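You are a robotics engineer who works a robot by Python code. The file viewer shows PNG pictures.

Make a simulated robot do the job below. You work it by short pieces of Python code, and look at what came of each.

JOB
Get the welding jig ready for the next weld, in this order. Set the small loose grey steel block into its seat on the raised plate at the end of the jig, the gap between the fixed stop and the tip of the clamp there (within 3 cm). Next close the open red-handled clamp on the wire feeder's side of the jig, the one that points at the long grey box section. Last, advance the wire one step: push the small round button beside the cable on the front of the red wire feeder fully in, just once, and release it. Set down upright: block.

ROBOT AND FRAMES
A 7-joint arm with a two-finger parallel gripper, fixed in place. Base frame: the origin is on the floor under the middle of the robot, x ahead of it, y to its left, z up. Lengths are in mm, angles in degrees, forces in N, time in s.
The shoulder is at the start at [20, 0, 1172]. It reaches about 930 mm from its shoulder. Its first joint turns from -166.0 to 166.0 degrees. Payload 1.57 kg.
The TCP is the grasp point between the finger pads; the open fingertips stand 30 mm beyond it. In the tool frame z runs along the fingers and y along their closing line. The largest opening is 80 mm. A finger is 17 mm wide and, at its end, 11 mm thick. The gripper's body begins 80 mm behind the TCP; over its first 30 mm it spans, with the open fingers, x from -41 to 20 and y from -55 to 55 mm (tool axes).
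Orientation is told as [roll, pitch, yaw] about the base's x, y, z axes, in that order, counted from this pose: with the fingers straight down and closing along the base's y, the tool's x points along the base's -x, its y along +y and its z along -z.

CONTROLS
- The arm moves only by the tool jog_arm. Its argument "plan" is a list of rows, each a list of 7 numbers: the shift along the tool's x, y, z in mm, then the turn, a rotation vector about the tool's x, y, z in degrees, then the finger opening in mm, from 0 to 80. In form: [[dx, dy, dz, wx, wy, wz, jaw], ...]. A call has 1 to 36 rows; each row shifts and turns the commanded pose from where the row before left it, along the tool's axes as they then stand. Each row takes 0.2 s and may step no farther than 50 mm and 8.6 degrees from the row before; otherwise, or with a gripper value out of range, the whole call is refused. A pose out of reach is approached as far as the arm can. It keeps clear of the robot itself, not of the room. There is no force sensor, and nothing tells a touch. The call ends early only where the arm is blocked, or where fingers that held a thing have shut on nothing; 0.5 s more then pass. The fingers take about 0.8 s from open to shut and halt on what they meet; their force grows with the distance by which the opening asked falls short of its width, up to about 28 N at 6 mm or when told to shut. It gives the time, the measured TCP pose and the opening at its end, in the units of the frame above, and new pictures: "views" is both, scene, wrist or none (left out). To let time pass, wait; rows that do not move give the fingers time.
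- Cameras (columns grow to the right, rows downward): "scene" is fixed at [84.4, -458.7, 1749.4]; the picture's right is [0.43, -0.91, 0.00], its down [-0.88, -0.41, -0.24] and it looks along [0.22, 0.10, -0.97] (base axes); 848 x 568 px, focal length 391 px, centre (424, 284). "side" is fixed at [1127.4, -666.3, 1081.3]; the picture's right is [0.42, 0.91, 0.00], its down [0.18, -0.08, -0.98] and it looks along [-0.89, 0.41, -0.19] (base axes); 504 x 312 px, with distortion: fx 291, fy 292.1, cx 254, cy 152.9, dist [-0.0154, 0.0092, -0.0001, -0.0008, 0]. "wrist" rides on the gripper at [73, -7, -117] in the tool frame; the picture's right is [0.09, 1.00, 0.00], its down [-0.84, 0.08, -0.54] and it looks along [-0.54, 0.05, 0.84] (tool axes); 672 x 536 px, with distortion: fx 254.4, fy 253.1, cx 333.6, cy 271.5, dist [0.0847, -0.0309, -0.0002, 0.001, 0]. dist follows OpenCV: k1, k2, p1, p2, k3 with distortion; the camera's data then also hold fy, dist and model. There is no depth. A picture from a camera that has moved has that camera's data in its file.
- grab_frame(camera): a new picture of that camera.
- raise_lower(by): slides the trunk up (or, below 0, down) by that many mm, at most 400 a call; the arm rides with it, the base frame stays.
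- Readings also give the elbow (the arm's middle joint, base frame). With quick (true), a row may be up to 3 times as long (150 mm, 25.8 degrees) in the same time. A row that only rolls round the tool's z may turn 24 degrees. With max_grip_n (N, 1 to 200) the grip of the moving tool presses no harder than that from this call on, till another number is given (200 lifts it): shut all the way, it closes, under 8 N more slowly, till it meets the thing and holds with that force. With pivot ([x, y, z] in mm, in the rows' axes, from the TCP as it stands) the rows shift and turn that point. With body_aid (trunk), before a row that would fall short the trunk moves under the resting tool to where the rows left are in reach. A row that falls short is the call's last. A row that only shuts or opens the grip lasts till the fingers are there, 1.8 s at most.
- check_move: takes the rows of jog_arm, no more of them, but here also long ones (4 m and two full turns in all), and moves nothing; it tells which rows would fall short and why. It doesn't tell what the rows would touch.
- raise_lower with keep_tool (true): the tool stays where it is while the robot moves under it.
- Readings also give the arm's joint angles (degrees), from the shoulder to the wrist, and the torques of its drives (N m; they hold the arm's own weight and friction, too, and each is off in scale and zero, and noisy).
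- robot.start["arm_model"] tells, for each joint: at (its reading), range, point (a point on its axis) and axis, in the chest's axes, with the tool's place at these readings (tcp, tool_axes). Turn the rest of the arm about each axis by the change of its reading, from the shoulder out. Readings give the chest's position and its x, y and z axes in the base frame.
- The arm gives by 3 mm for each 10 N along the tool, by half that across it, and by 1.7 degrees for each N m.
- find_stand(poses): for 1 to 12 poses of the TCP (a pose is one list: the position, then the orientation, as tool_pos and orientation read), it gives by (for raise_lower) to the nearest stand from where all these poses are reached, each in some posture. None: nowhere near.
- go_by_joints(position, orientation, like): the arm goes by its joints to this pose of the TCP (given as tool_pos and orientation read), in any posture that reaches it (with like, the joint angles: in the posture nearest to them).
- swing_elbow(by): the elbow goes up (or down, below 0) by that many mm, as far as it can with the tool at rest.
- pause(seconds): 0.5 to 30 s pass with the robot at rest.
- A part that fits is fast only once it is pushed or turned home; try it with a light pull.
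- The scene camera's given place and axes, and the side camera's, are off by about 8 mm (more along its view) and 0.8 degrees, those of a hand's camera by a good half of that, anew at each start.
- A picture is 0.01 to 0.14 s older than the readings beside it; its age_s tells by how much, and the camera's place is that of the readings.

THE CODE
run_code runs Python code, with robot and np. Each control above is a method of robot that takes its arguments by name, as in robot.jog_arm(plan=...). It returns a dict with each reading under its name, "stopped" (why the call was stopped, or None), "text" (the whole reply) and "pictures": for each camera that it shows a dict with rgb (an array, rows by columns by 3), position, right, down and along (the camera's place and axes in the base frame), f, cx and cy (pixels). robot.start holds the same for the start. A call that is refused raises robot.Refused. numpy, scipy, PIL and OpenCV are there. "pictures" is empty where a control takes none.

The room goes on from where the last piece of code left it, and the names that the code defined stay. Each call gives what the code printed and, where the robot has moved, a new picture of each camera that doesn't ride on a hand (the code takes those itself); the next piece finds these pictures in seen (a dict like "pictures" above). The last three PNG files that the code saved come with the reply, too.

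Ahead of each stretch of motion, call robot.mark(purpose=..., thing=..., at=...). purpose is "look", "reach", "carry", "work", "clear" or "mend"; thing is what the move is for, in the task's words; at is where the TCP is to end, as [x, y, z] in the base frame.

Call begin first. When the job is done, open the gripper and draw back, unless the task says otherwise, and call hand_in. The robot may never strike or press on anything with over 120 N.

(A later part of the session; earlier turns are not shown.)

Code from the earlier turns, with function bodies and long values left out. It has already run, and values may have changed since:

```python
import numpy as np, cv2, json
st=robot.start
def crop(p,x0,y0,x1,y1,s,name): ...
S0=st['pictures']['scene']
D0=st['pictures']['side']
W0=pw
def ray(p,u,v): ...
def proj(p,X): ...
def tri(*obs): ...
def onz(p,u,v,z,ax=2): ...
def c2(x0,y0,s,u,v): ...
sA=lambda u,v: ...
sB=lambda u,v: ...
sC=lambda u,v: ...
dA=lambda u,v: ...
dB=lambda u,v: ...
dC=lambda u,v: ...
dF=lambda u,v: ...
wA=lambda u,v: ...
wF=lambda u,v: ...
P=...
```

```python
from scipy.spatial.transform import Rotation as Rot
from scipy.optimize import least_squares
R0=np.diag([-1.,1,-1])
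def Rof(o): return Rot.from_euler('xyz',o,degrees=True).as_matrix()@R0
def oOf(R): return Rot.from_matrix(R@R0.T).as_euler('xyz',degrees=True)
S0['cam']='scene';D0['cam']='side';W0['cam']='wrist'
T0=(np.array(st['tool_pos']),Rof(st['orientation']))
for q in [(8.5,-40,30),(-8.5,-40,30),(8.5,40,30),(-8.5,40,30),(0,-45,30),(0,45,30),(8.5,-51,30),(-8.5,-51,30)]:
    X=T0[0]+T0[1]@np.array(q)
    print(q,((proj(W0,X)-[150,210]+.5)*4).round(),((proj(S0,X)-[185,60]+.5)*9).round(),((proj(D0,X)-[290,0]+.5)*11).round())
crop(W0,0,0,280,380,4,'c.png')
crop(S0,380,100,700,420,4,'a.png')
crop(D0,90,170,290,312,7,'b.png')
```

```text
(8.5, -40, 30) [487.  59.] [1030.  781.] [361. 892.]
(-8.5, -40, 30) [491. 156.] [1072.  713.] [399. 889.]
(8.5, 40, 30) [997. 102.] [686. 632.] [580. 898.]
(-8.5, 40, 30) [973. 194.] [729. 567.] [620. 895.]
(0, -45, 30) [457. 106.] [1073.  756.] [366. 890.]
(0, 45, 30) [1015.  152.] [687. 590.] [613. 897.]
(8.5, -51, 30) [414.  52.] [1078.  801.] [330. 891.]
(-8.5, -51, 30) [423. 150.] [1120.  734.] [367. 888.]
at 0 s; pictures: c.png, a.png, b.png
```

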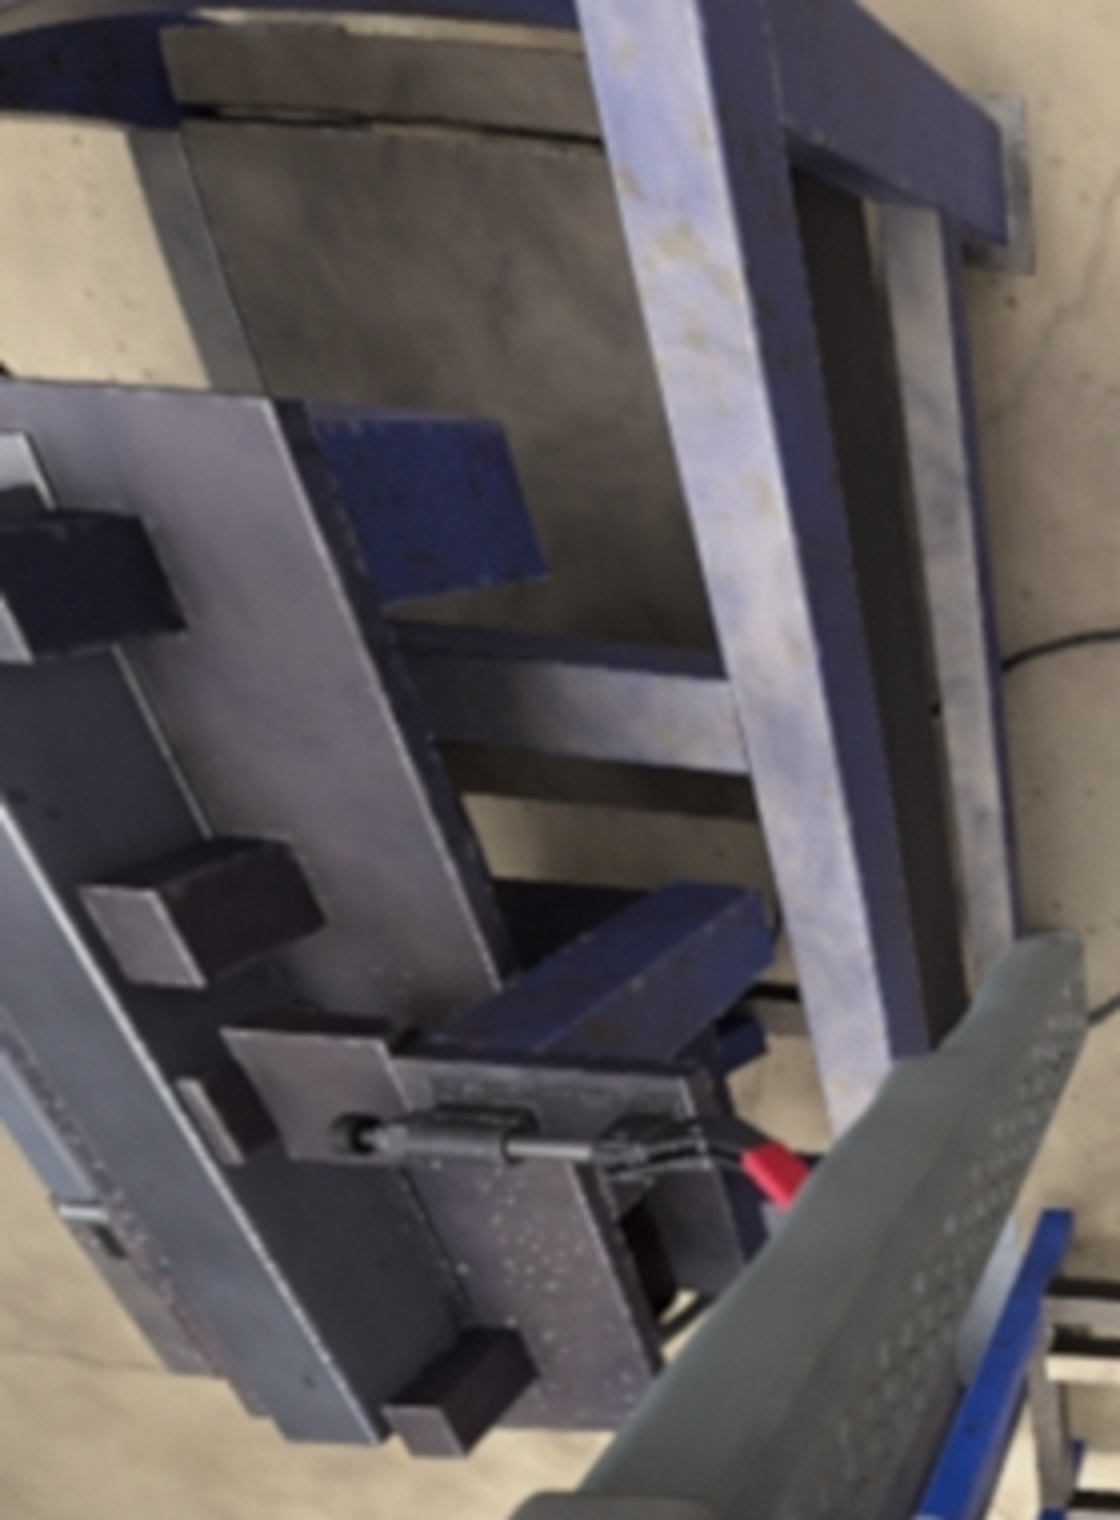

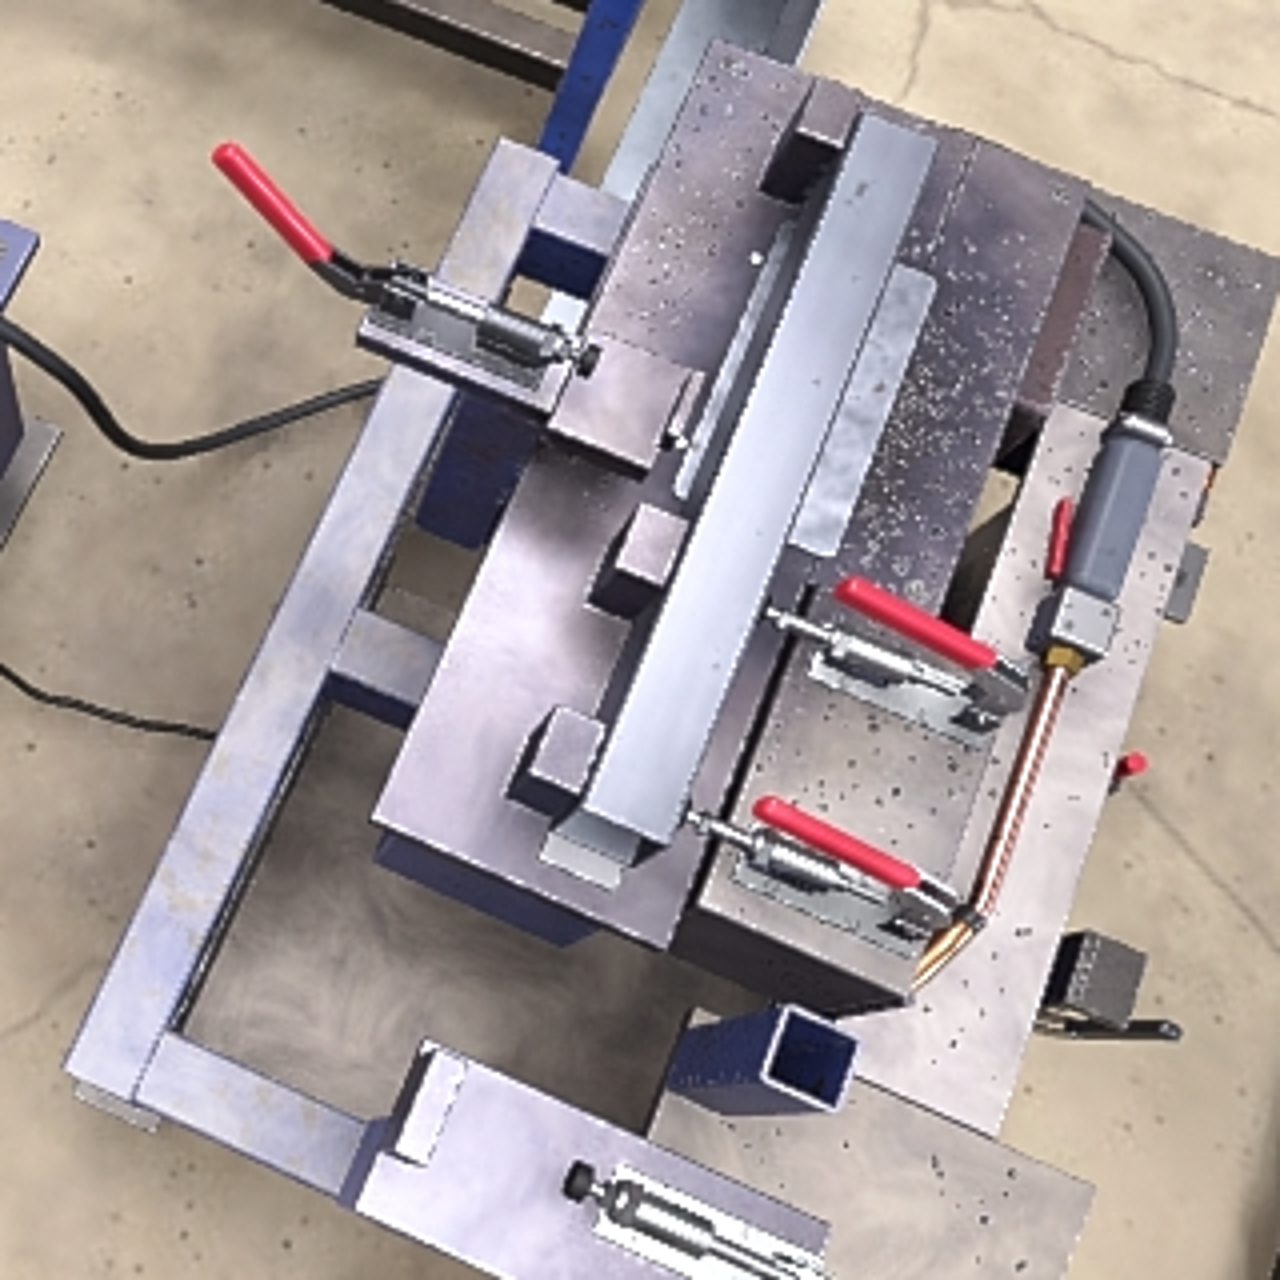

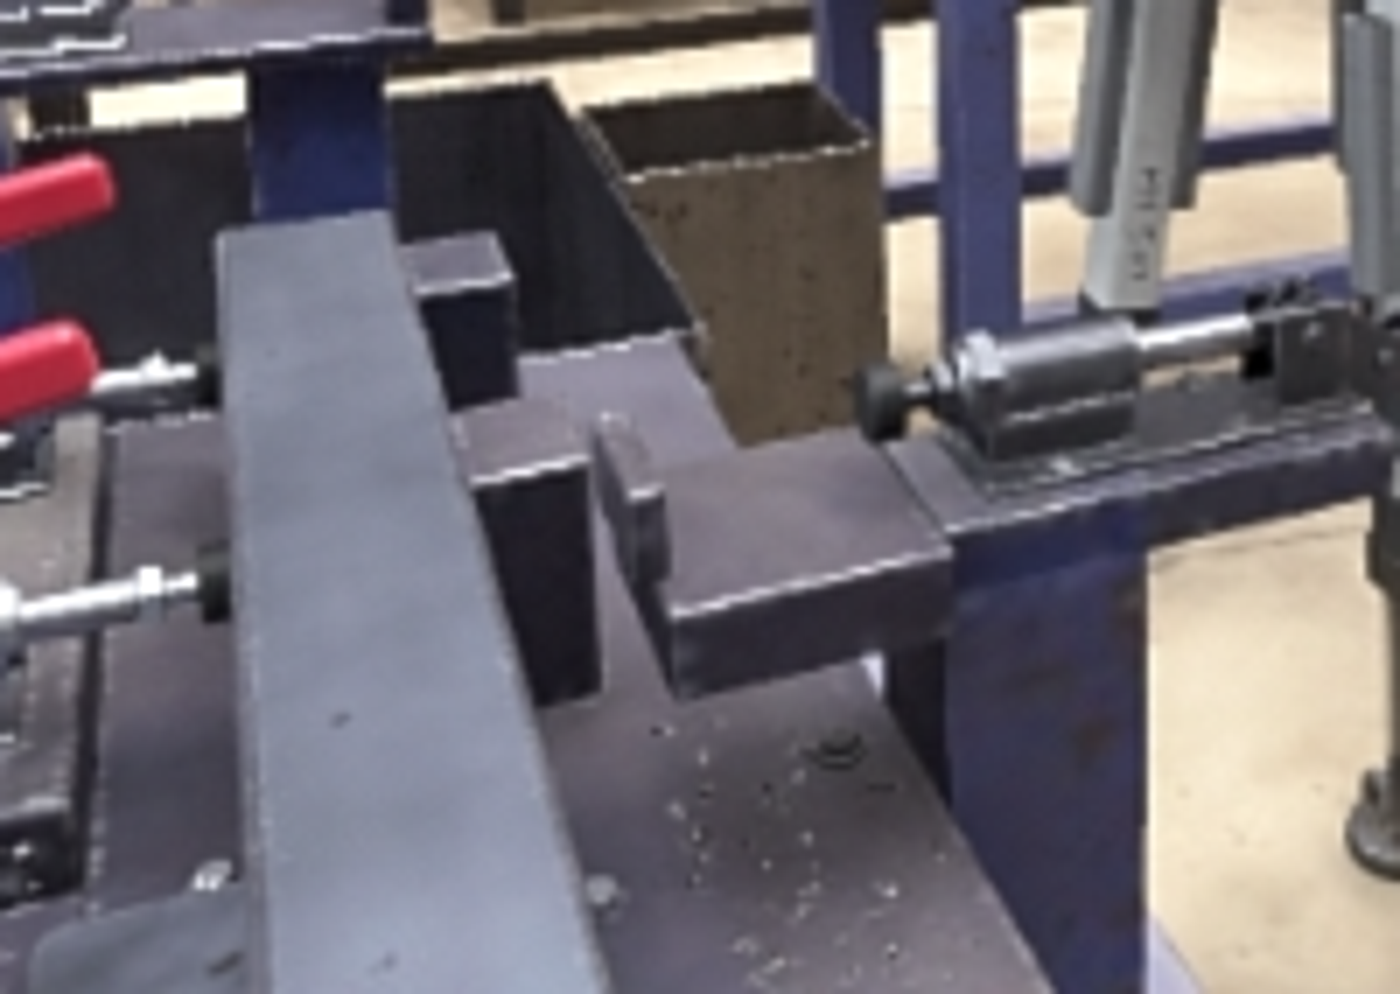

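```python
sD=lambda u,v:(S0,*c2(380,100,4,u,v))
dD=lambda u,v:(D0,*c2(90,170,7,u,v))
wD=lambda u,v:(W0,*c2(0,0,4,u,v))
sG=lambda u,v:(S0,*c2(185,60,9,u,v))
dG=lambda u,v:(D0,*c2(290,0,11,u,v))
wG=lambda u,v:(W0,*c2(150,210,4,u,v))
for k in ['fingertip -y','fingertip +y']: P.pop(k,None)
P.update({
'bigplate corner':[sD(373,820),dD(674,333),wD(272,402)],
'midstop +x+y':[sD(640,504),dD(588,457),wD(204,985)],
'midstop -x+y':[sD(616,566),dD(556,396),wD(155,888)],
'nearstop +x+y':[sD(558,705),dD(512,277),wD(32,660)],
'plate2 +x+y':[sD(588,330),dD(950,543)],
'plate2 -x+y':[sD(549,426),wD(384,1040)],
'clampplate -x+y':[sD(358,327),wD(686,1078)],
'box near +y':[sD(583,803),dD(387,211)],
'box near -y':[sD(669,839),dD(219,234)],
'box far +y':[sD(863,113),wD(382,1441)],
'farstop -x+y':[sD(797,128),wD(440,1407)],
'foot':[(S0,337.5,320.5),wF(701,143)],
'bolt2':[sA(243,733),wF(1006,299)],
'plate corner2':[sA(180,755),wF(1041,276)],
})
# tool-fixed: (obs, tool pose, point in tool, sigma px)
TF=[(wG(478,95),T0,(7.5,-40,30),1.5),(wG(488,180),T0,(-7.5,-40,30),1.5),(wG(1015,149),T0,(7.5,40,30),1.5),(wG(993,235),T0,(-7.5,40,30),1.5),
(sG(622,645),T0,(7.5,40,30),1),(sG(656,588),T0,(-7.5,40,30),1),(sG(1035,783),T0,(0,-50,30),1),
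(dG(297,903),T0,(0,-45.5,30),.6),(dG(550,910),T0,(0,45.5,30),.6)]
W0['T']=T0
SAME=[(2,['plate corner','plate far','plate corner2']),(2,['bolt','bolt2']),(2,['blocktop','blk -x-y','blk -x+y','blk +x+y','blk +x-y']),
(2,['red corner near','red corner far']),(2,['end plate +x+y','end plate +x-y']),(2,['box near +y','box near -y','box far +y']),
(2,['midstop +x+y','midstop -x+y','nearstop +x+y','farstop -x+y']),(2,['plate2 corner','plate2 +x+y','plate2 -x+y'])]
FIX=[('foot',2,15,8)]
CI={'scene':0,'side':1,'wrist':2}
def corr(p,x=None):
    x=CAL if x is None else x
    e=x[6*CI[p['cam']]:6*CI[p['cam']]+6]
    M=np.stack([p['right'],p['down'],p['along']],1)
    M2=M@Rot.from_rotvec(np.radians(e[3:])).as_matrix()
    q=dict(p);q.update(position=p['position']+M@e[:3],right=M2[:,0],down=M2[:,1],along=M2[:,2]);return q
def fproj(p,X):
    d=np.asarray(X,float)-p['position'];z=d@p['along'];x=d@p['right']/z;y=d@p['down']/z
    if 'dist' in p:
        k1,k2,p1,p2,k3=p['dist'];r=x*x+y*y;s=1+k1*r+k2*r*r
        x,y=x*s+2*p1*x*y+p2*(r+2*x*x),y*s+p1*(r+2*y*y)+2*p2*x*y
    return np.array([p['f']*x+p['cx'],p.get('fy',p['f'])*y+p['cy']])
def BA(show=None):
    global CAL,XP
    names=list(P);ix={n:i for i,n in enumerate(names)}
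    x0=np.concatenate([np.zeros(18)]+[tri(*P[n])[0] for n in names])
    sig=np.array([5,5,8,.6,.6,.6]*2+[3,3,4.5,.35,.35,.35])
    def res(x):
        r=[x[:18]/sig];X=x[18:].reshape(-1,3);C={}
        def c(p):
            if id(p) not in C:C[id(p)]=corr(p,x)
            return C[id(p)]
        for n in names:
            for p,u,v in P[n]: r.append((fproj(c(p),X[ix[n]])-[u,v])/.6)
        for (p,u,v),T,q,s in TF: r.append((fproj(c(p),T[0]+T[1]@np.array(q))-[u,v])/s)
        for a,g in SAME:
            z=np.array([X[ix[n],a] for n in g]);r.append((z-z.mean())/.5)
        for n,a,v,s in FIX:r.append([(X[ix[n],a]-v)/s])
        return np.concatenate(r)
    s=least_squares(res,x0,loss='soft_l1',f_scale=2.5,x_scale='jac')
    CAL=s.x[:18];XP={n:s.x[18:].reshape(-1,3)[ix[n]] for n in names}
    sd=np.sqrt(np.diag(np.linalg.inv(s.jac.T@s.jac)))
    print(CAL.reshape(3,6).round(2));print(sd[:18].reshape(3,6).round(2))
    for n in names:
        if show is None or n in show: print(n,XP[n].round(1),sd[18+3*ix[n]:21+3*ix[n]].round(1),[round(float(np.linalg.norm(fproj(corr(p),XP[n])-[u,v])),1) for p,u,v in P[n]])
    print([ (fproj(corr(p),T[0]+T[1]@np.array(q))-[u,v]).round(1).tolist() for (p,u,v),T,q,s in TF])
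BA()
```

```text
[[ 3.27  0.54  5.49  0.41  0.54  0.31]
 [10.1  -0.13  2.5   0.15  0.55 -0.22]
 [ 0.55 -5.45  5.57  0.28 -0.51 -0.09]]
[[3.12 2.9  4.   0.18 0.21 0.22]
 [3.87 3.4  5.13 0.2  0.22 0.22]
 [0.82 0.74 1.4  0.16 0.22 0.22]]
plate corner [334.6  -2.4 422.1] [2.4 3.1 4.9] [0.7, 0.0, 0.5]
bolt [366.2  31.7 434.4] [2.3 3.  4.8] [0.3, 0.1, 0.2]
blocktop [432.5  42.9 469.8] [2.3 2.9 4.1] [0.1, 0.1, 0.2]
blk -x-y [408.   30.2 469.9] [2.3 2.9 4.1] [0.7, 0.4, 0.6]
blk -x+y [408.7  57.4 469.8] [2.3 2.9 4.1] [0.0, 0.1, 0.1]
blk +x+y [457.3  55.8 469.8] [2.3 2.9 4.1] [0.2, 0.2, 0.3]
blk +x-y [456.9  27.9 469.9] [2.3 2.9 4.1] [0.3, 0.2, 0.3]
button [518.   57.2 604.5] [2.2 2.5 3.7] [0.4, 0.3, 0.1]
plate far [ 7.972e+02 -6.000e-01  4.221e+02] [4.2 3.6 4.9] [0.4, 0.4]
red corner near [495.7  58.  745. ] [1.8 1.9 2.8] [0.3, 0.5, 0.6]
red corner far [678.6  59.9 745.2] [2.4 2.2 2.8] [0.3, 0.3, 0.3]
handle tip [ 637.9 -246.4  904.7] [2.4 2.2 2.2] [0.0, 0.0]
handle red base [ 638.6 -318.4  837.4] [2.5 2.4 2.3] [0.3, 0.6, 0.4]
pad [ 638.8 -504.7  842.3] [2.9 3.1 2.6] [0.9, 0.7, 0.9]
plate2 corner [ 600.3 -568.8  816.1] [3.  3.6 2.7] [0.4, 0.4]
end handle tip [ 162.6 -945.4  845.9] [3.9 5.3 4.2] [0.6, 0.8]
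end handle base [ 162.  -848.7  828.7] [3.6 4.8 4. ] [0.2, 0.2]
end pad [ 163.  -672.4  868.7] [3.1 3.8 3.5] [0.1, 0.2]
stop top [ 161.4 -580.3  903.3] [2.8 3.3 3.3] [0.1, 0.1]
end plate +x+y [ 200.5 -572.   841.4] [2.8 3.4 3.4] [0.1, 0.1]
end plate +x-y [ 200.5 -814.3  841.4] [3.5 4.6 3.4] [0.1, 0.1]
closed1 tip [ 553.1 -695.5  854.4] [3.3 3.9 3. ] [0.1, 0.1]
bigplate corner [ 333.6 -497.1  735.8] [2.4 3.2 3.2] [1.2, 1.0, 0.6]
midstop +x+y [ 577.6 -571.9  810.4] [2.9 3.4 2.7] [0.5, 0.3, 0.7]
midstop -x+y [ 530.  -572.4  809.9] [2.8 3.4 2.7] [0.1, 0.4, 0.5]
nearstop +x+y [ 429.4 -572.1  810.3] [2.6 3.3 2.7] [0.3, 0.2, 0.2]
plate2 +x+y [ 674.2 -497.3  816. ] [3.2 3.2 2.6] [0.4, 0.2]
plate2 -x+y [ 599.8 -496.6  815.8] [2.8 3.2 2.7] [0.6, 0.5]
clampplate -x+y [ 610.9 -358.4  815. ] [2.9 2.8 3.5] [0.8, 0.6]
box near +y [ 373.3 -607.3  821. ] [2.9 3.5 3. ] [0.1, 0.1]
box near -y [ 374.4 -662.8  821. ] [3.  3.8 3. ] [0.3, 0.3]
box far +y [ 904.8 -607.6  820.9] [4.8 4.2 3. ] [0.3, 0.4]
farstop -x+y [ 882.9 -572.6  810.2] [4.5 4.  2.7] [0.3, 0.3]
foot [185.9  -4.2  12.9] [3.7 4.8 7.2] [0.3, 0.3]
bolt2 [365.3 439.7 434.4] [2.9 4.9 4.9] [0.3, 0.2]
plate corner2 [334.4 481.1 422.1] [3.  5.2 4.9] [0.1, 0.1]
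[[1.5, 1.0], [0.1, 1.5], [-1.3, -1.6], [-1.3, -2.3], [-0.5, 0.1], [0.1, -0.1], [-0.7, -0.0], [0.3, -0.2], [0.1, -0.0]]
at 0 s; pictures: none, as the robot has not moved
```

```python
def oz(o,z,ax=2): return onz(corr(o[0]),o[1],o[2],z,ax)
def tr(*obs): return tri(*[(corr(p),u,v) for p,u,v in obs])
print('blk bottom',oz(dB(357,888),457,0),oz(dB(273,820),408,0), tr(dB(357,888),sA(803,853)),tr(dB(273,820),sA(768,908)))
print('feeder bottom corner',tr(dB(440,815),sA(762,805)),'top grey',tr(dB(508,115),sA(650,597),wA(418,700)))
print('feeder side top',oz(wA(690,712),740),oz(wF(1136,447),740),oz(sA(65,345),740))
print('connector',tr(dB(700,835),sA(922,570),wA(148,922)))
print('hinge',oz(dC(822,400),638+12,0),'link pin',oz(dC(897,425),638+10,0))
print('closed: hinge',oz(dA(140,952),553+12,0),'pin',oz(dA(147,826),553+10,0),'red base',oz(dA(280,705),553,0),'tip',oz(dA(718,565),553,0),'pad',oz(dA(845,795),553,0))
print('end: hinge',oz(dA(466,210),162+12,0))
print('stop',[oz(sC(*q),903) for q in [(235,195),(280,212),(218,368),(172,345)]],'pad face',oz(sC(432,385),868))
print('tube',oz(sC(795,205),830))
am=st['arm_model']
def FK(q,cz):
    R=np.eye(3);t=np.zeros(3);pts=[]
    for i in range(7):
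        a=np.array(am['axis'][i]);a=a/np.linalg.norm(a);p=np.array(am['point'][i])
        pts.append(R@p+t)
        Ri=Rot.from_rotvec(a*np.radians(q[i]-am['at'][i])).as_matrix()
        t=t+R@(p-Ri@p);R=R@Ri
    c=np.array([0,0,cz])
    return R@np.array(am['tcp'])+t+c,R@np.array(am['tool_axes']).T,np.array(pts)+c
def Rzx(z,x):
    z=np.array(z,float);z/=np.linalg.norm(z);x=np.array(x,float);x-=z*(x@z);x/=np.linalg.norm(x);return np.stack([x,np.cross(z,x),z],1)
sd=lambda a:np.sin(np.radians(a));cd=lambda a:np.cos(np.radians(a))
Rg=Rzx([sd(20),0,-cd(20)],[-1,0,0]);print(oOf(Rg))
Rz=lambda a:Rot.from_euler('z',a,degrees=True).as_matrix()
Rp=Rz(-90)@Rg
Rc=lambda th:Rzx([1,0,0],[0,cd(th),sd(th)])
Rb=Rzx([0,cd(30),-sd(30)],[-1,0,0])
poses=[[428,43,468,*oOf(Rg)],[162,-624,885,*oOf(Rp)],[625,-268,885,*oOf(Rc(43))],[625,-480,915,*oOf(Rc(170))],[518,35,618,*oOf(Rb)]]
poses=[[float(a) for a in p] for p in poses]
print(robot.find_stand(poses=poses)['text'])
for p in poses: print(robot.find_stand(poses=[p])['text'])
```

```text
blk bottom [457.   29.4 430.6] [408.   30.9 428.7] (array([456.4,  29.7, 430. ]), [0.3, 0.3]) (array([408.2,  31.9, 429. ]), [0.9, 0.9])
feeder bottom corner (array([467.2,  60.4, 459.8]), [1.1, 1.1]) top grey (array([467.9,  62.1, 743.5]), [0.4, 1.8, 1.8])
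feeder side top [464.6 143.3 740. ] [467.2 454.6 740. ] [470.1 456.9 740. ]
connector (array([628.5,  -1.4, 571.3]), [1.1, 1.0, 0.4])
hinge [ 650.  -378.5  843.4] link pin [ 648.  -351.5  830. ]
closed: hinge [ 565.  -825.1  784. ] pin [ 563.  -820.5  814.8] red base [ 553.  -793.9  835.5] tip [ 553.  -695.7  854.4] pad [ 553.  -670.5  782. ]
end: hinge [ 174.  -799.4  873.6]
stop [array([ 190.5, -571.6,  903. ]), array([ 191.7, -588.2,  903. ]), array([ 133.5, -588.6,  903. ]), array([ 133.9, -571.2,  903. ])] pad face [ 162.3 -666.3  868. ]
tube [ 286.1 -777.9  830. ]
[  0. -20.   0.]
by: -200.0
by: -100.0
by: 0.0
by: 0.0
by: -200.0
by: -300.0
at 0 s; pictures: scene, side
```

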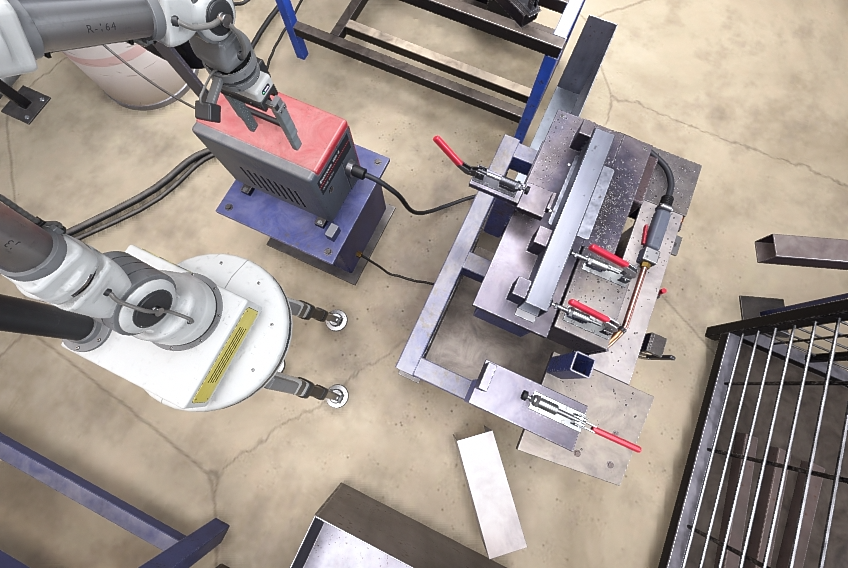

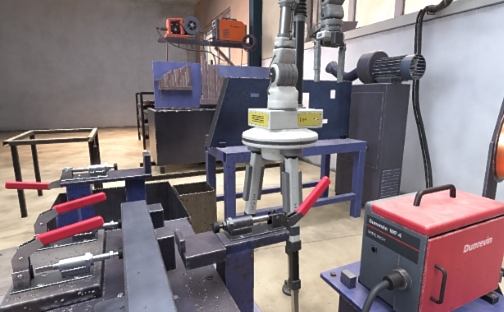

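```python
from scipy.interpolate import PchipInterpolator
from scipy.spatial.transform import Slerp
def path(wps,vmax=45,wmax=7.8,acc=3):
    """wps: (pos,R,jaw); smooth path, eased at both ends"""
    p=np.array([w[0] for w in wps],float);Rs=Rot.from_matrix([w[1] for w in wps]);j=np.array([w[2] for w in wps],float)
    d=[max(np.linalg.norm(p[i+1]-p[i])/vmax,np.degrees((Rs[i].inv()*Rs[i+1]).magnitude())/wmax,1e-3) for i in range(len(p)-1)]
    s=np.concatenate([[0],np.cumsum(d)]);fp=PchipInterpolator(s,p);fr=Slerp(s,Rs)
    u=np.linspace(0,s[-1],1500);pp=fp(u);rr=fr(u)
    c=np.maximum(np.linalg.norm(np.diff(pp,axis=0),axis=1)/vmax,np.degrees((rr[:-1].inv()*rr[1:]).magnitude())/wmax)
    c=np.concatenate([[0],np.cumsum(c+1e-9)]);n=1
    while True:
        v=np.array([min(1,(i+1)/acc,(n-i)/acc) for i in range(n)])
        if v.sum()>=c[-1]:break
        n+=1
    uu=np.clip(np.interp(np.cumsum(v)/v.sum()*c[-1],c,u),0,s[-1])
    return [(fp(a),fr(a).as_matrix(),float(np.interp(a,s,j))) for a in uu]
def rows(start,seq):
    p,R=start[:2];out=[]
    for q,Q,j in seq:
        out.append([float(a) for a in [*(R.T@(np.array(q)-p)),*np.degrees(Rot.from_matrix(R.T@Q).as_rotvec()),j]]);p,R=np.array(q,float),Q
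    return out
rng=np.array(am['range'])
def IK(p,R,q0,cz):
    def f(q):
        a,B,_=FK(q,cz)
        return np.concatenate([a-p,5*np.degrees(Rot.from_matrix(B@R.T).as_rotvec()),.05*(q-q0),[.01*q[2]]])
    s=least_squares(f,np.clip(q0,rng[:,0]+.01,rng[:,1]-.01),bounds=(rng[:,0],rng[:,1]));return s.x,np.linalg.norm(s.fun[:6])
def sim(wps,q,cz):
    e=0
    for p,R,j in path(wps):
        q,ee=IK(p,R,q,cz);e=max(e,ee)
    print(np.round(wps[-1][0]),q.round(),round(e,1),'elbow',FK(q,cz)[2][3].round(),'wrist',FK(q,cz)[2][5].round());return q
print('bracket',tr(wA(392,410),sA(710,828)),tr(wA(468,415),sA(675,812)),'bolt',tr(wA(430,438),sA(700,806)))
for dz in(-200,-260):
    cz=1172+dz;q=np.array(am['at'])
    K=[(T0[0]+[0,0,dz],T0[1],80),([427,43,471],Rg,44),([380,-150,800],Rz(-25)@Rg,0),([162,-622,882],Rp,0),([380,-480,1000],Rzx([.8,-.3,-.5],[0,1,0]),0),([625,-268,885],Rc(43),40),([625,-360,960],Rc(105),0),([625,-480,915],Rc(170),0),([500,-300,950],Rzx([1,.3,-.3],[0,-1,.2]),0),([508,35,618],Rzx([.3,.85,-.45],[1,0,0]),0)]
    for i in range(len(K)-1): q=sim(K[i:i+2],q,cz)
    print()
```

```text
bracket (array([434.1,  82.2, 469.9]), [0.1, 0.1]) (array([436.7, 115.9, 457.9]), [1.2, 1.2]) bolt (array([447. , 101.2, 460.2]), [1.7, 1.7])
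[427  43 471] [ -6.  76.   1. 114.   6. -30.   0.] 0.0 elbow [ 376.   39. 1023.] wrist [350.  43. 682.]
[ 380 -150  800] [ 19.  17.  -4. 138.   1.   5.   2.] 0.0 elbow [ 151.  -47. 1306.] wrist [ 310. -117. 1011.]
[ 162 -622  882] [ 64.  40. -18.  81.  10.  41.   8.] 0.0 elbow [ 122. -234. 1228.] wrist [ 162. -545. 1093.]
[ 380 -480 1000] [ 84.  22.  22. 107.  82.  32. -34.] 0.0 elbow [  49. -163. 1294.] wrist [ 198. -412. 1114.]
[ 625 -268  885] [ 61.  55.  33. 107. 135.  56. -51.] 0.0 elbow [ 189. -263. 1154.] wrist [ 400. -268.  885.]
[ 625 -360  960] [ 73.  55.  43.  95. 118.  41.  27.] 0.0 elbow [ 133. -287. 1161.] wrist [ 400. -360.  960.]
[ 625 -480  915] [ 70.  67.  35.  69.  95.  44. 116.] 0.0 elbow [ 155. -315. 1087.] wrist [ 400. -480.  915.]
[ 500 -300  950] [ 77.  35.  31. 111.  87.  51. 122.] 0.0 elbow [  89. -223. 1248.] wrist [ 293. -362. 1012.]
[508  35 618] [38. 76. 21. 97. 66. 47. 98.] 0.0 elbow [ 310. -209. 1029.] wrist [ 441. -155.  719.]

[427  43 471] [ -7.  67.   1. 121.   6. -28.   1.] 0.0 elbow [ 361.   41. 1024.] wrist [350.  43. 682.]
[ 380 -150  800] [ 14.   8.  -8. 136.   1.  17.   2.] 0.0 elbow [  99.  -25. 1264.] wrist [ 310. -117. 1011.]
[ 162 -622  882] [ 59.  37. -26.  77.  15.  50.   5.] 0.0 elbow [ 130. -216. 1180.] wrist [ 162. -545. 1093.]
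[ 380 -480 1000] [ 69.  16.   3. 102.  75.  39. -20.] 0.0 elbow [  70. -125. 1248.] wrist [ 198. -412. 1114.]
[ 625 -268  885] [ 51.  43.  20. 108. 138.  58. -38.] 0.0 elbow [ 199. -202. 1153.] wrist [ 400. -268.  885.]
[ 625 -360  960] [ 63.  42.  28.  94. 120.  46.  41.] 0.0 elbow [ 154. -229. 1157.] wrist [ 400. -360.  960.]
[ 625 -480  915] [ 65.  58.  24.  70. 101.  48. 123.] 0.0 elbow [ 169. -286. 1076.] wrist [ 400. -480.  915.]
[ 500 -300  950] [ 69.  26.  20. 109.  87.  57. 132.] 0.0 elbow [  99. -173. 1220.] wrist [ 293. -362. 1012.]
[508  35 618] [ 35.  66.  18. 103.  70.  50. 100.] 0.0 elbow [ 305. -188. 1030.] wrist [ 441. -155.  719.]
at 0 s; pictures: none, as the robot has not moved
```

```python
LOG=[]
def upd(r):
    global cur,last
    last=r;cur=(np.array(r['tool_pos']),Rof(r['orientation']),r['finger_gap']);LOG.append(r)
    print({k:r[k] for k in ['stopped','time_s','tool_pos','orientation','finger_gap','joint angles','joint torques','elbow','chest position']})
    for k,p in r['pictures'].items(): p['cam']=k;p['T']=cur[:2]
    return r
def snap(c='wrist'):
    p=robot.grab_frame(camera=c)['pictures'][c];p['cam']=c;p['T']=cur[:2];return p
G=np.array([427,43,471.]);PG=G-Rg[:,2]*75
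robot.mark(purpose='reach',thing='small loose grey steel block',at=[float(a) for a in PG])
upd(robot.raise_lower(by=-220))
pl=rows(cur,path([(cur[0],cur[1],80),(G-Rg[:,2]*190+[8,-14,0],Rg,48),(PG,Rg,44)]))
ck=robot.check_move(plan=pl);print(len(pl),ck)
```

```text
{'stopped': None, 'time_s': 3.3, 'tool_pos': [370.5, -38.8, 940.5], 'orientation': [0.0, 0.1, 0.0], 'finger_gap': 80.0, 'joint angles': [0.6, 1.6, -5.9, 119.5, 0.2, 58.9, -6.6], 'joint torques': [0.32, -7.34, -0.29, -6.39, -0.08, 0.05, -0.15], 'elbow': [63.8, -4.3, 1312.6], 'chest position': [-0.6, 0.8, 952.2]}
12 {'stopped': None, 'text': 'every row is in reach', 'every row is in reach': '', 'pictures': {}}
at 3 s; pictures: scene, side
```

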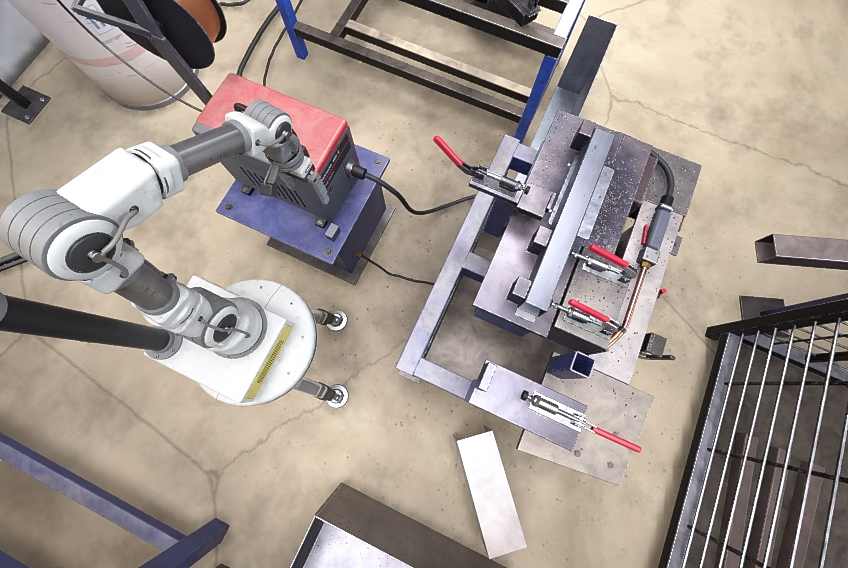

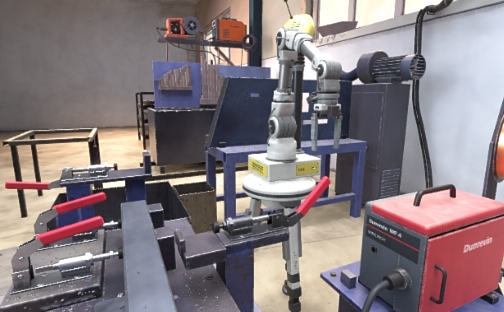

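```python
W1=snap();S1=snap('scene');D1=snap('side')
crop(W1,0,0,672,536,2,'a.png')
r=upd(robot.jog_arm(plan=pl))
W2=snap();S2=snap('scene');D2=snap('side')
crop(W2,0,0,672,536,2,'b.png')
crop(D2,290,170,430,312,8,'c.png')
```

```text
{'stopped': None, 'time_s': 6.0, 'tool_pos': [399.5, 43.3, 540.3], 'orientation': [-0.1, -20.2, -0.1], 'finger_gap': 45.0, 'joint angles': [-9.0, 61.8, -0.8, 128.4, 4.7, -30.2, 4.3], 'joint torques': [0.37, -13.91, -0.39, -0.48, -0.15, -0.32, -0.15], 'elbow': [347.1, 49.7, 1092.7], 'chest position': [-0.6, 0.4, 951.6]}
at 6 s; pictures: scene, side, a.png, b.png, c.png
```

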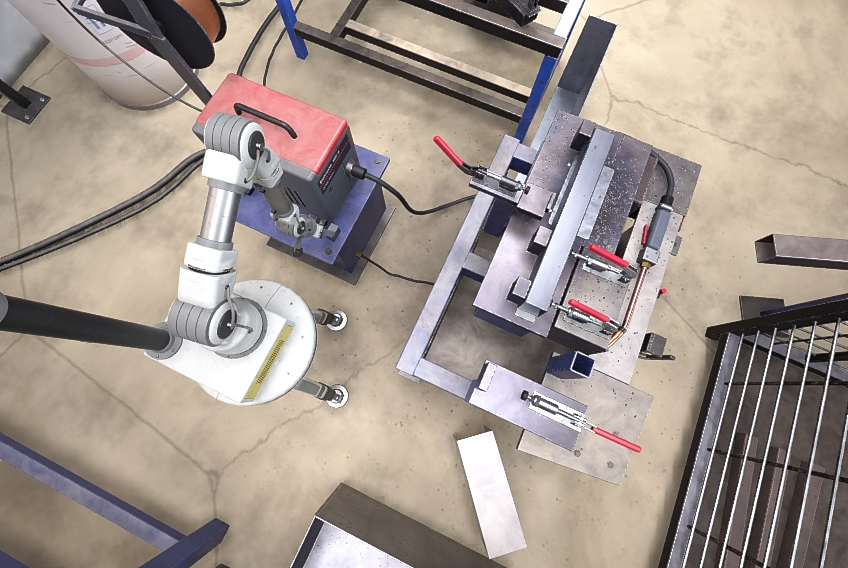

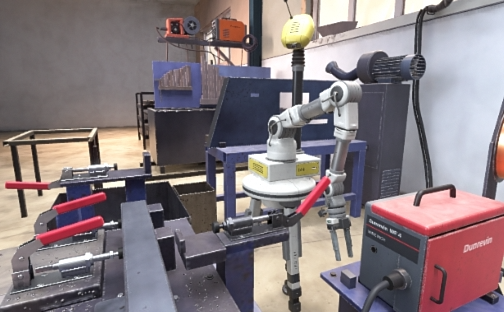

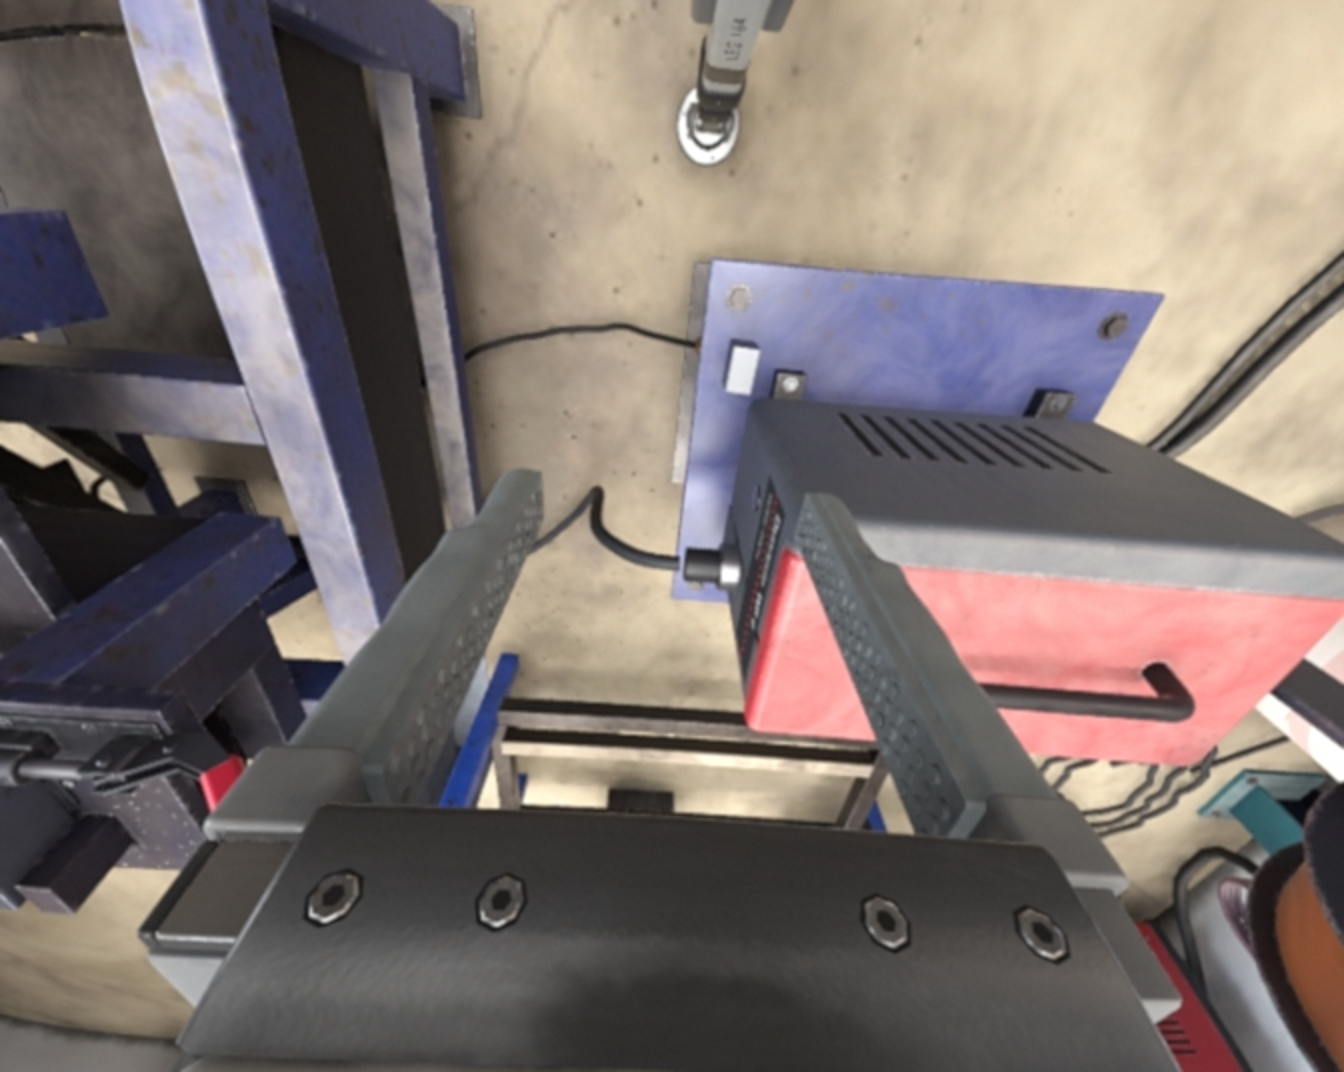

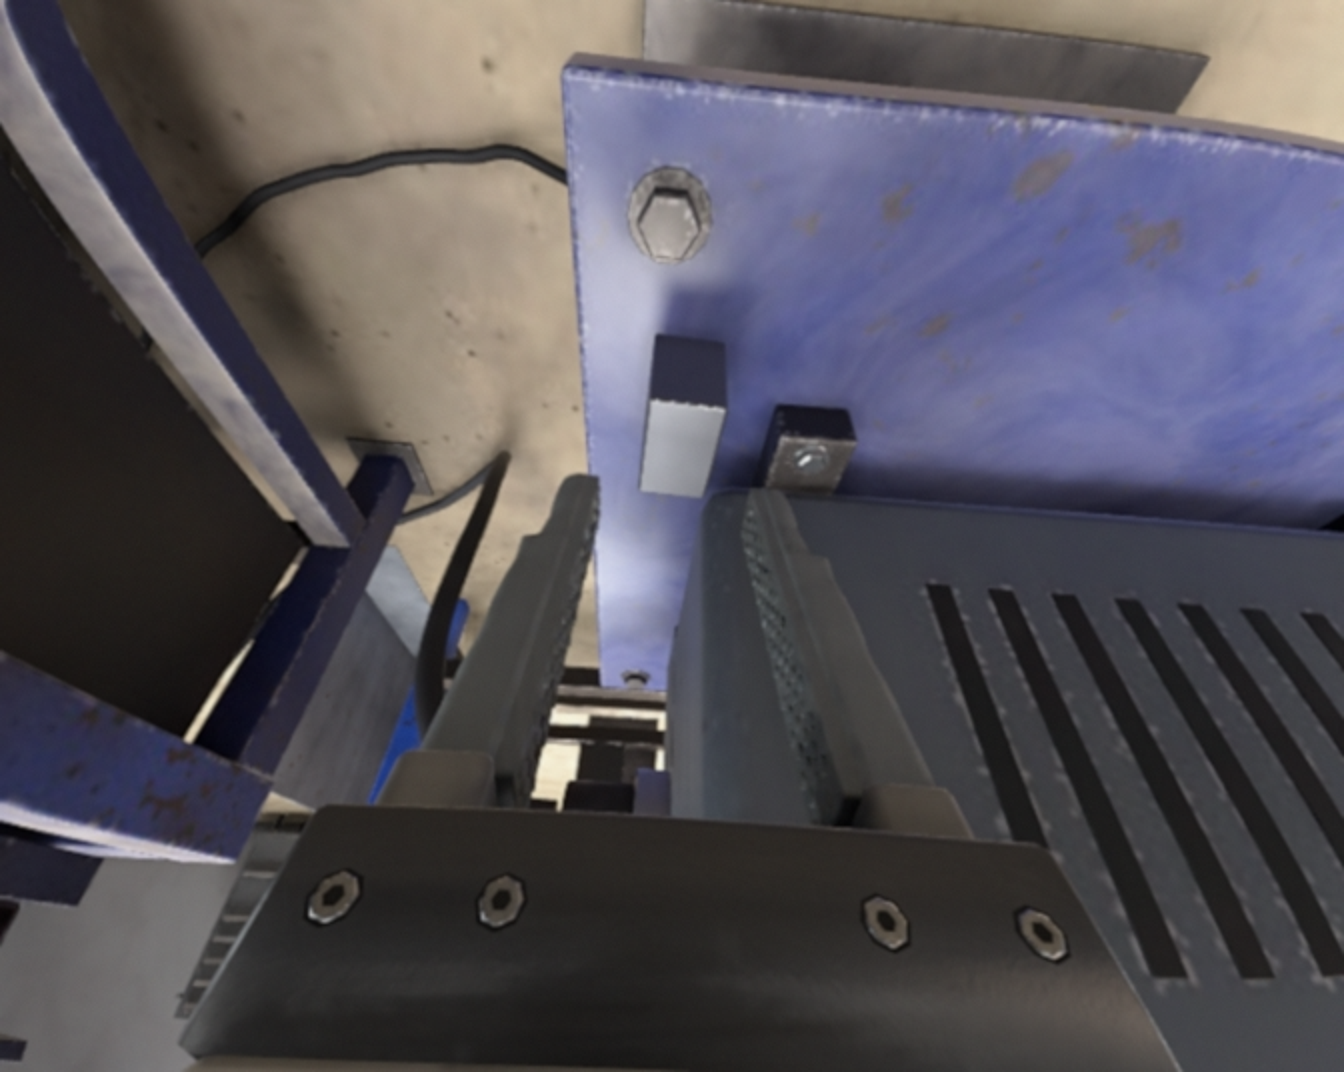

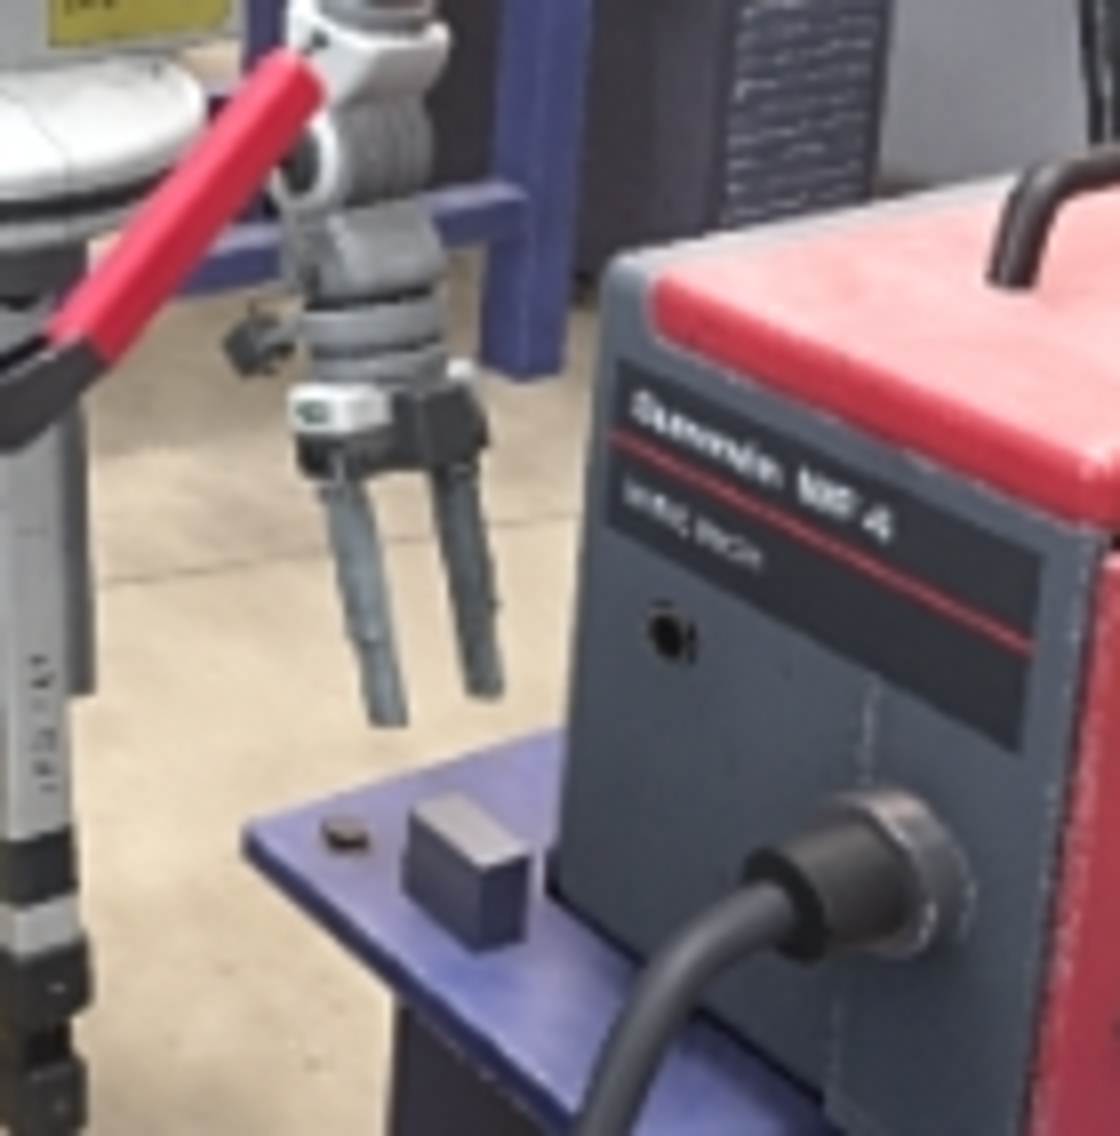

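```python
w1=lambda u,v:(W1,*c2(0,0,2,u,v))
w2=lambda u,v:(W2,*c2(0,0,2,u,v))
d2=lambda u,v:(D2,*c2(290,170,8,u,v))
P['blk -x-y']+=[w2(650,399),w1(731,346)];P['blk -x+y']+=[w2(726,407),w1(759,349)];P['blk +x+y']+=[w2(702,497),w1(750,395)];P['blk +x-y']+=[w2(640,490),w1(725,392)]
P['blk bot -x-y']=[w2(657,335),dB(273,820),sA(768,908)]
P['bolt']+=[w2(669,225),w1(739,298)];P['bolt2']+=[w1(1115,326)];P['plate corner2']+=[w1(1163,296)];P['plate far']+=[w1(671,599)]
P['plate corner']=[sA(768,1014),dB(92,755),wA(218,103),w2(563,70),w1(712,263)]
P['button']+=[w1(756,499)]
P['foot']+=[w1(708,127)]
P['brk']=[w2(779,436),w1(777,372),wA(392,410)]
TF+=[(d2(390,722),D2['T'],(0,-28,30),.6),(d2(487,695),D2['T'],(0,28,30),.6),(w2(597,478),W2['T'],(7.5,-22.3,30),1.5),(w2(750,490),W2['T'],(7.5,22.3,30),1.5)]
BA()
```

```text
[[ 7.84  1.79  2.66  0.44  0.35  0.13]
 [12.75  2.98 -4.42  0.11  0.34 -0.44]
 [-0.41 -5.41  5.24  0.36 -0.18 -0.25]]
[[2.42 2.35 2.22 0.11 0.1  0.22]
 [3.73 3.11 2.82 0.18 0.22 0.12]
 [0.46 0.46 1.14 0.07 0.1  0.2 ]]
plate corner [335.2   1.7 415.6] [0.9 0.7 2.1] [1.3, 0.4, 0.7, 0.3, 2.0]
bolt [366.6  35.5 427.2] [1.  0.6 2. ] [0.2, 0.1, 0.8, 0.1, 0.7]
blocktop [432.3  46.6 462.5] [1.5 1.4 1.1] [0.2, 0.2, 0.4]
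blk -x-y [408.9  33.4 462.5] [1.  0.6 1.1] [0.9, 0.5, 0.8, 0.3, 1.4]
blk -x+y [409.3  61.3 462.5] [1.  0.6 1.1] [0.1, 0.2, 0.7, 0.0, 0.7]
blk +x+y [458.2  59.6 462.5] [1.2 0.6 1.1] [0.1, 0.4, 0.5, 0.3, 1.2]
blk +x-y [457.4  31.9 462.4] [1.2 0.6 1.1] [0.2, 0.4, 0.3, 0.4, 1.0]
button [520.   60.2 601.1] [1.4 1.1 2.1] [0.3, 0.6, 1.0, 1.3]
plate far [801.7   3.9 415.7] [2.6 2.  2.2] [0.7, 0.2, 1.0]
red corner near [496.1  60.8 741.2] [1.3 1.2 1.5] [0.4, 0.5, 0.7]
red corner far [680.4  63.6 741.3] [1.5 1.6 1.5] [0.3, 0.4, 0.2]
handle tip [ 640.7 -245.7  901.6] [1.9 1.7 1.7] [0.0, 0.0]
handle red base [ 641.6 -318.   833.5] [1.9 1.5 1.7] [0.2, 0.6, 0.4]
pad [ 642.6 -505.5  837.9] [2.5 1.8 1.8] [0.8, 0.6, 0.8]
plate2 corner [ 604.1 -570.   811.4] [2.7 2.1 1.8] [0.3, 0.3]
end handle tip [ 164.8 -951.7  839.8] [3.8 3.  2.8] [0.6, 0.8]
end handle base [ 163.8 -854.3  822.6] [3.5 2.6 2.7] [0.2, 0.2]
end pad [ 164.2 -676.7  863.4] [2.9 2.2 2.6] [0.2, 0.2]
stop top [ 162.3 -583.9  898.5] [2.6 2.1 2.5] [0.1, 0.2]
end plate +x+y [ 201.6 -575.2  835.9] [2.6 2.  2.2] [0.1, 0.2]
end plate +x-y [ 202.6 -819.4  835.9] [3.4 2.5 2.2] [0.1, 0.1]
closed1 tip [ 557.2 -698.3  849.6] [3.1 2.1 2.1] [0.2, 0.1]
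bigplate corner [ 335.2 -499.2  730.8] [2.2 1.6 2.1] [1.1, 0.8, 0.6]
midstop +x+y [ 581.4 -573.5  805.4] [2.6 1.8 1.7] [0.5, 0.4, 0.7]
midstop -x+y [ 533.5 -574.2  805. ] [2.5 1.8 1.7] [0.1, 0.4, 0.5]
nearstop +x+y [ 432.2 -574.5  805.3] [2.4 1.7 1.7] [0.4, 0.2, 0.3]
plate2 +x+y [ 678.1 -497.9  811.4] [2.7 1.9 1.8] [0.4, 0.3]
plate2 -x+y [ 603.4 -497.5  811.2] [2.5 1.9 1.8] [0.7, 0.5]
clampplate -x+y [ 613.9 -358.3  810.8] [2.5 1.9 3. ] [0.9, 0.7]
box near +y [ 375.9 -610.1  815.6] [2.8 1.9 1.9] [0.1, 0.2]
box near -y [ 377.1 -666.   815.6] [2.9 2.  2. ] [0.3, 0.4]
box far +y [ 911.3 -607.9  815.5] [3.7 2.9 2. ] [0.4, 0.5]
farstop -x+y [ 888.8 -572.5  805.2] [3.5 2.6 1.7] [0.4, 0.5]
foot [185.4  -0.3   6.9] [1.9 2.  7.4] [0.7, 0.9, 1.0]
bolt2 [364.1 447.4 427.2] [2.1 2.1 2.2] [0.3, 1.1, 0.6]
plate corner2 [332.5 489.  415.7] [2.2 2.2 2.2] [0.3, 0.9, 0.6]
blk bot -x-y [408.1  34.2 422.1] [1.3 0.6 1.9] [0.1, 0.1, 0.6]
brk [437.2  90.1 442.3] [1.7 0.9 2.2] [0.0, 0.4, 0.3]
[[1.8, 1.2], [0.3, 1.6], [-1.4, -1.0], [-1.4, -1.8], [-0.3, -0.0], [0.2, -0.1], [-0.8, -0.1], [0.4, -0.7], [0.1, -0.4], [-0.6, -0.3], [-0.7, -0.3], [1.1, -0.5], [-0.8, -0.1]]
at 6 s; pictures: none, as the robot has not moved
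```

```python
G=np.array([428.3,46.6,463.5]);RG=Rz(-1.7)@Rg
robot.mark(purpose='reach',thing='small loose grey steel block',at=G.tolist())
pl=rows(cur,path([(cur[0],cur[1],44),(G,RG,44)],vmax=35)+[(G,RG,0)])
r=upd(robot.jog_arm(plan=pl))
W3=snap();D3=snap('side');TG=cur
crop(W3,168,134,504,402,4,'b.png')
crop(D3,290,190,430,312,8,'c.png')
```

```text
{'stopped': None, 'time_s': 8.1, 'tool_pos': [429.8, 45.9, 462.3], 'orientation': [-0.1, -19.9, -1.3], 'finger_gap': 30.2, 'joint angles': [-9.2, 74.3, -0.8, 114.6, 6.1, -28.7, 4.7], 'joint torques': [-0.28, -14.86, -0.24, -0.61, -0.16, -0.32, -0.14], 'elbow': [368.8, 58.0, 1016.8], 'chest position': [-0.6, 0.4, 951.6]}
at 8 s; pictures: scene, side, b.png, c.png
```

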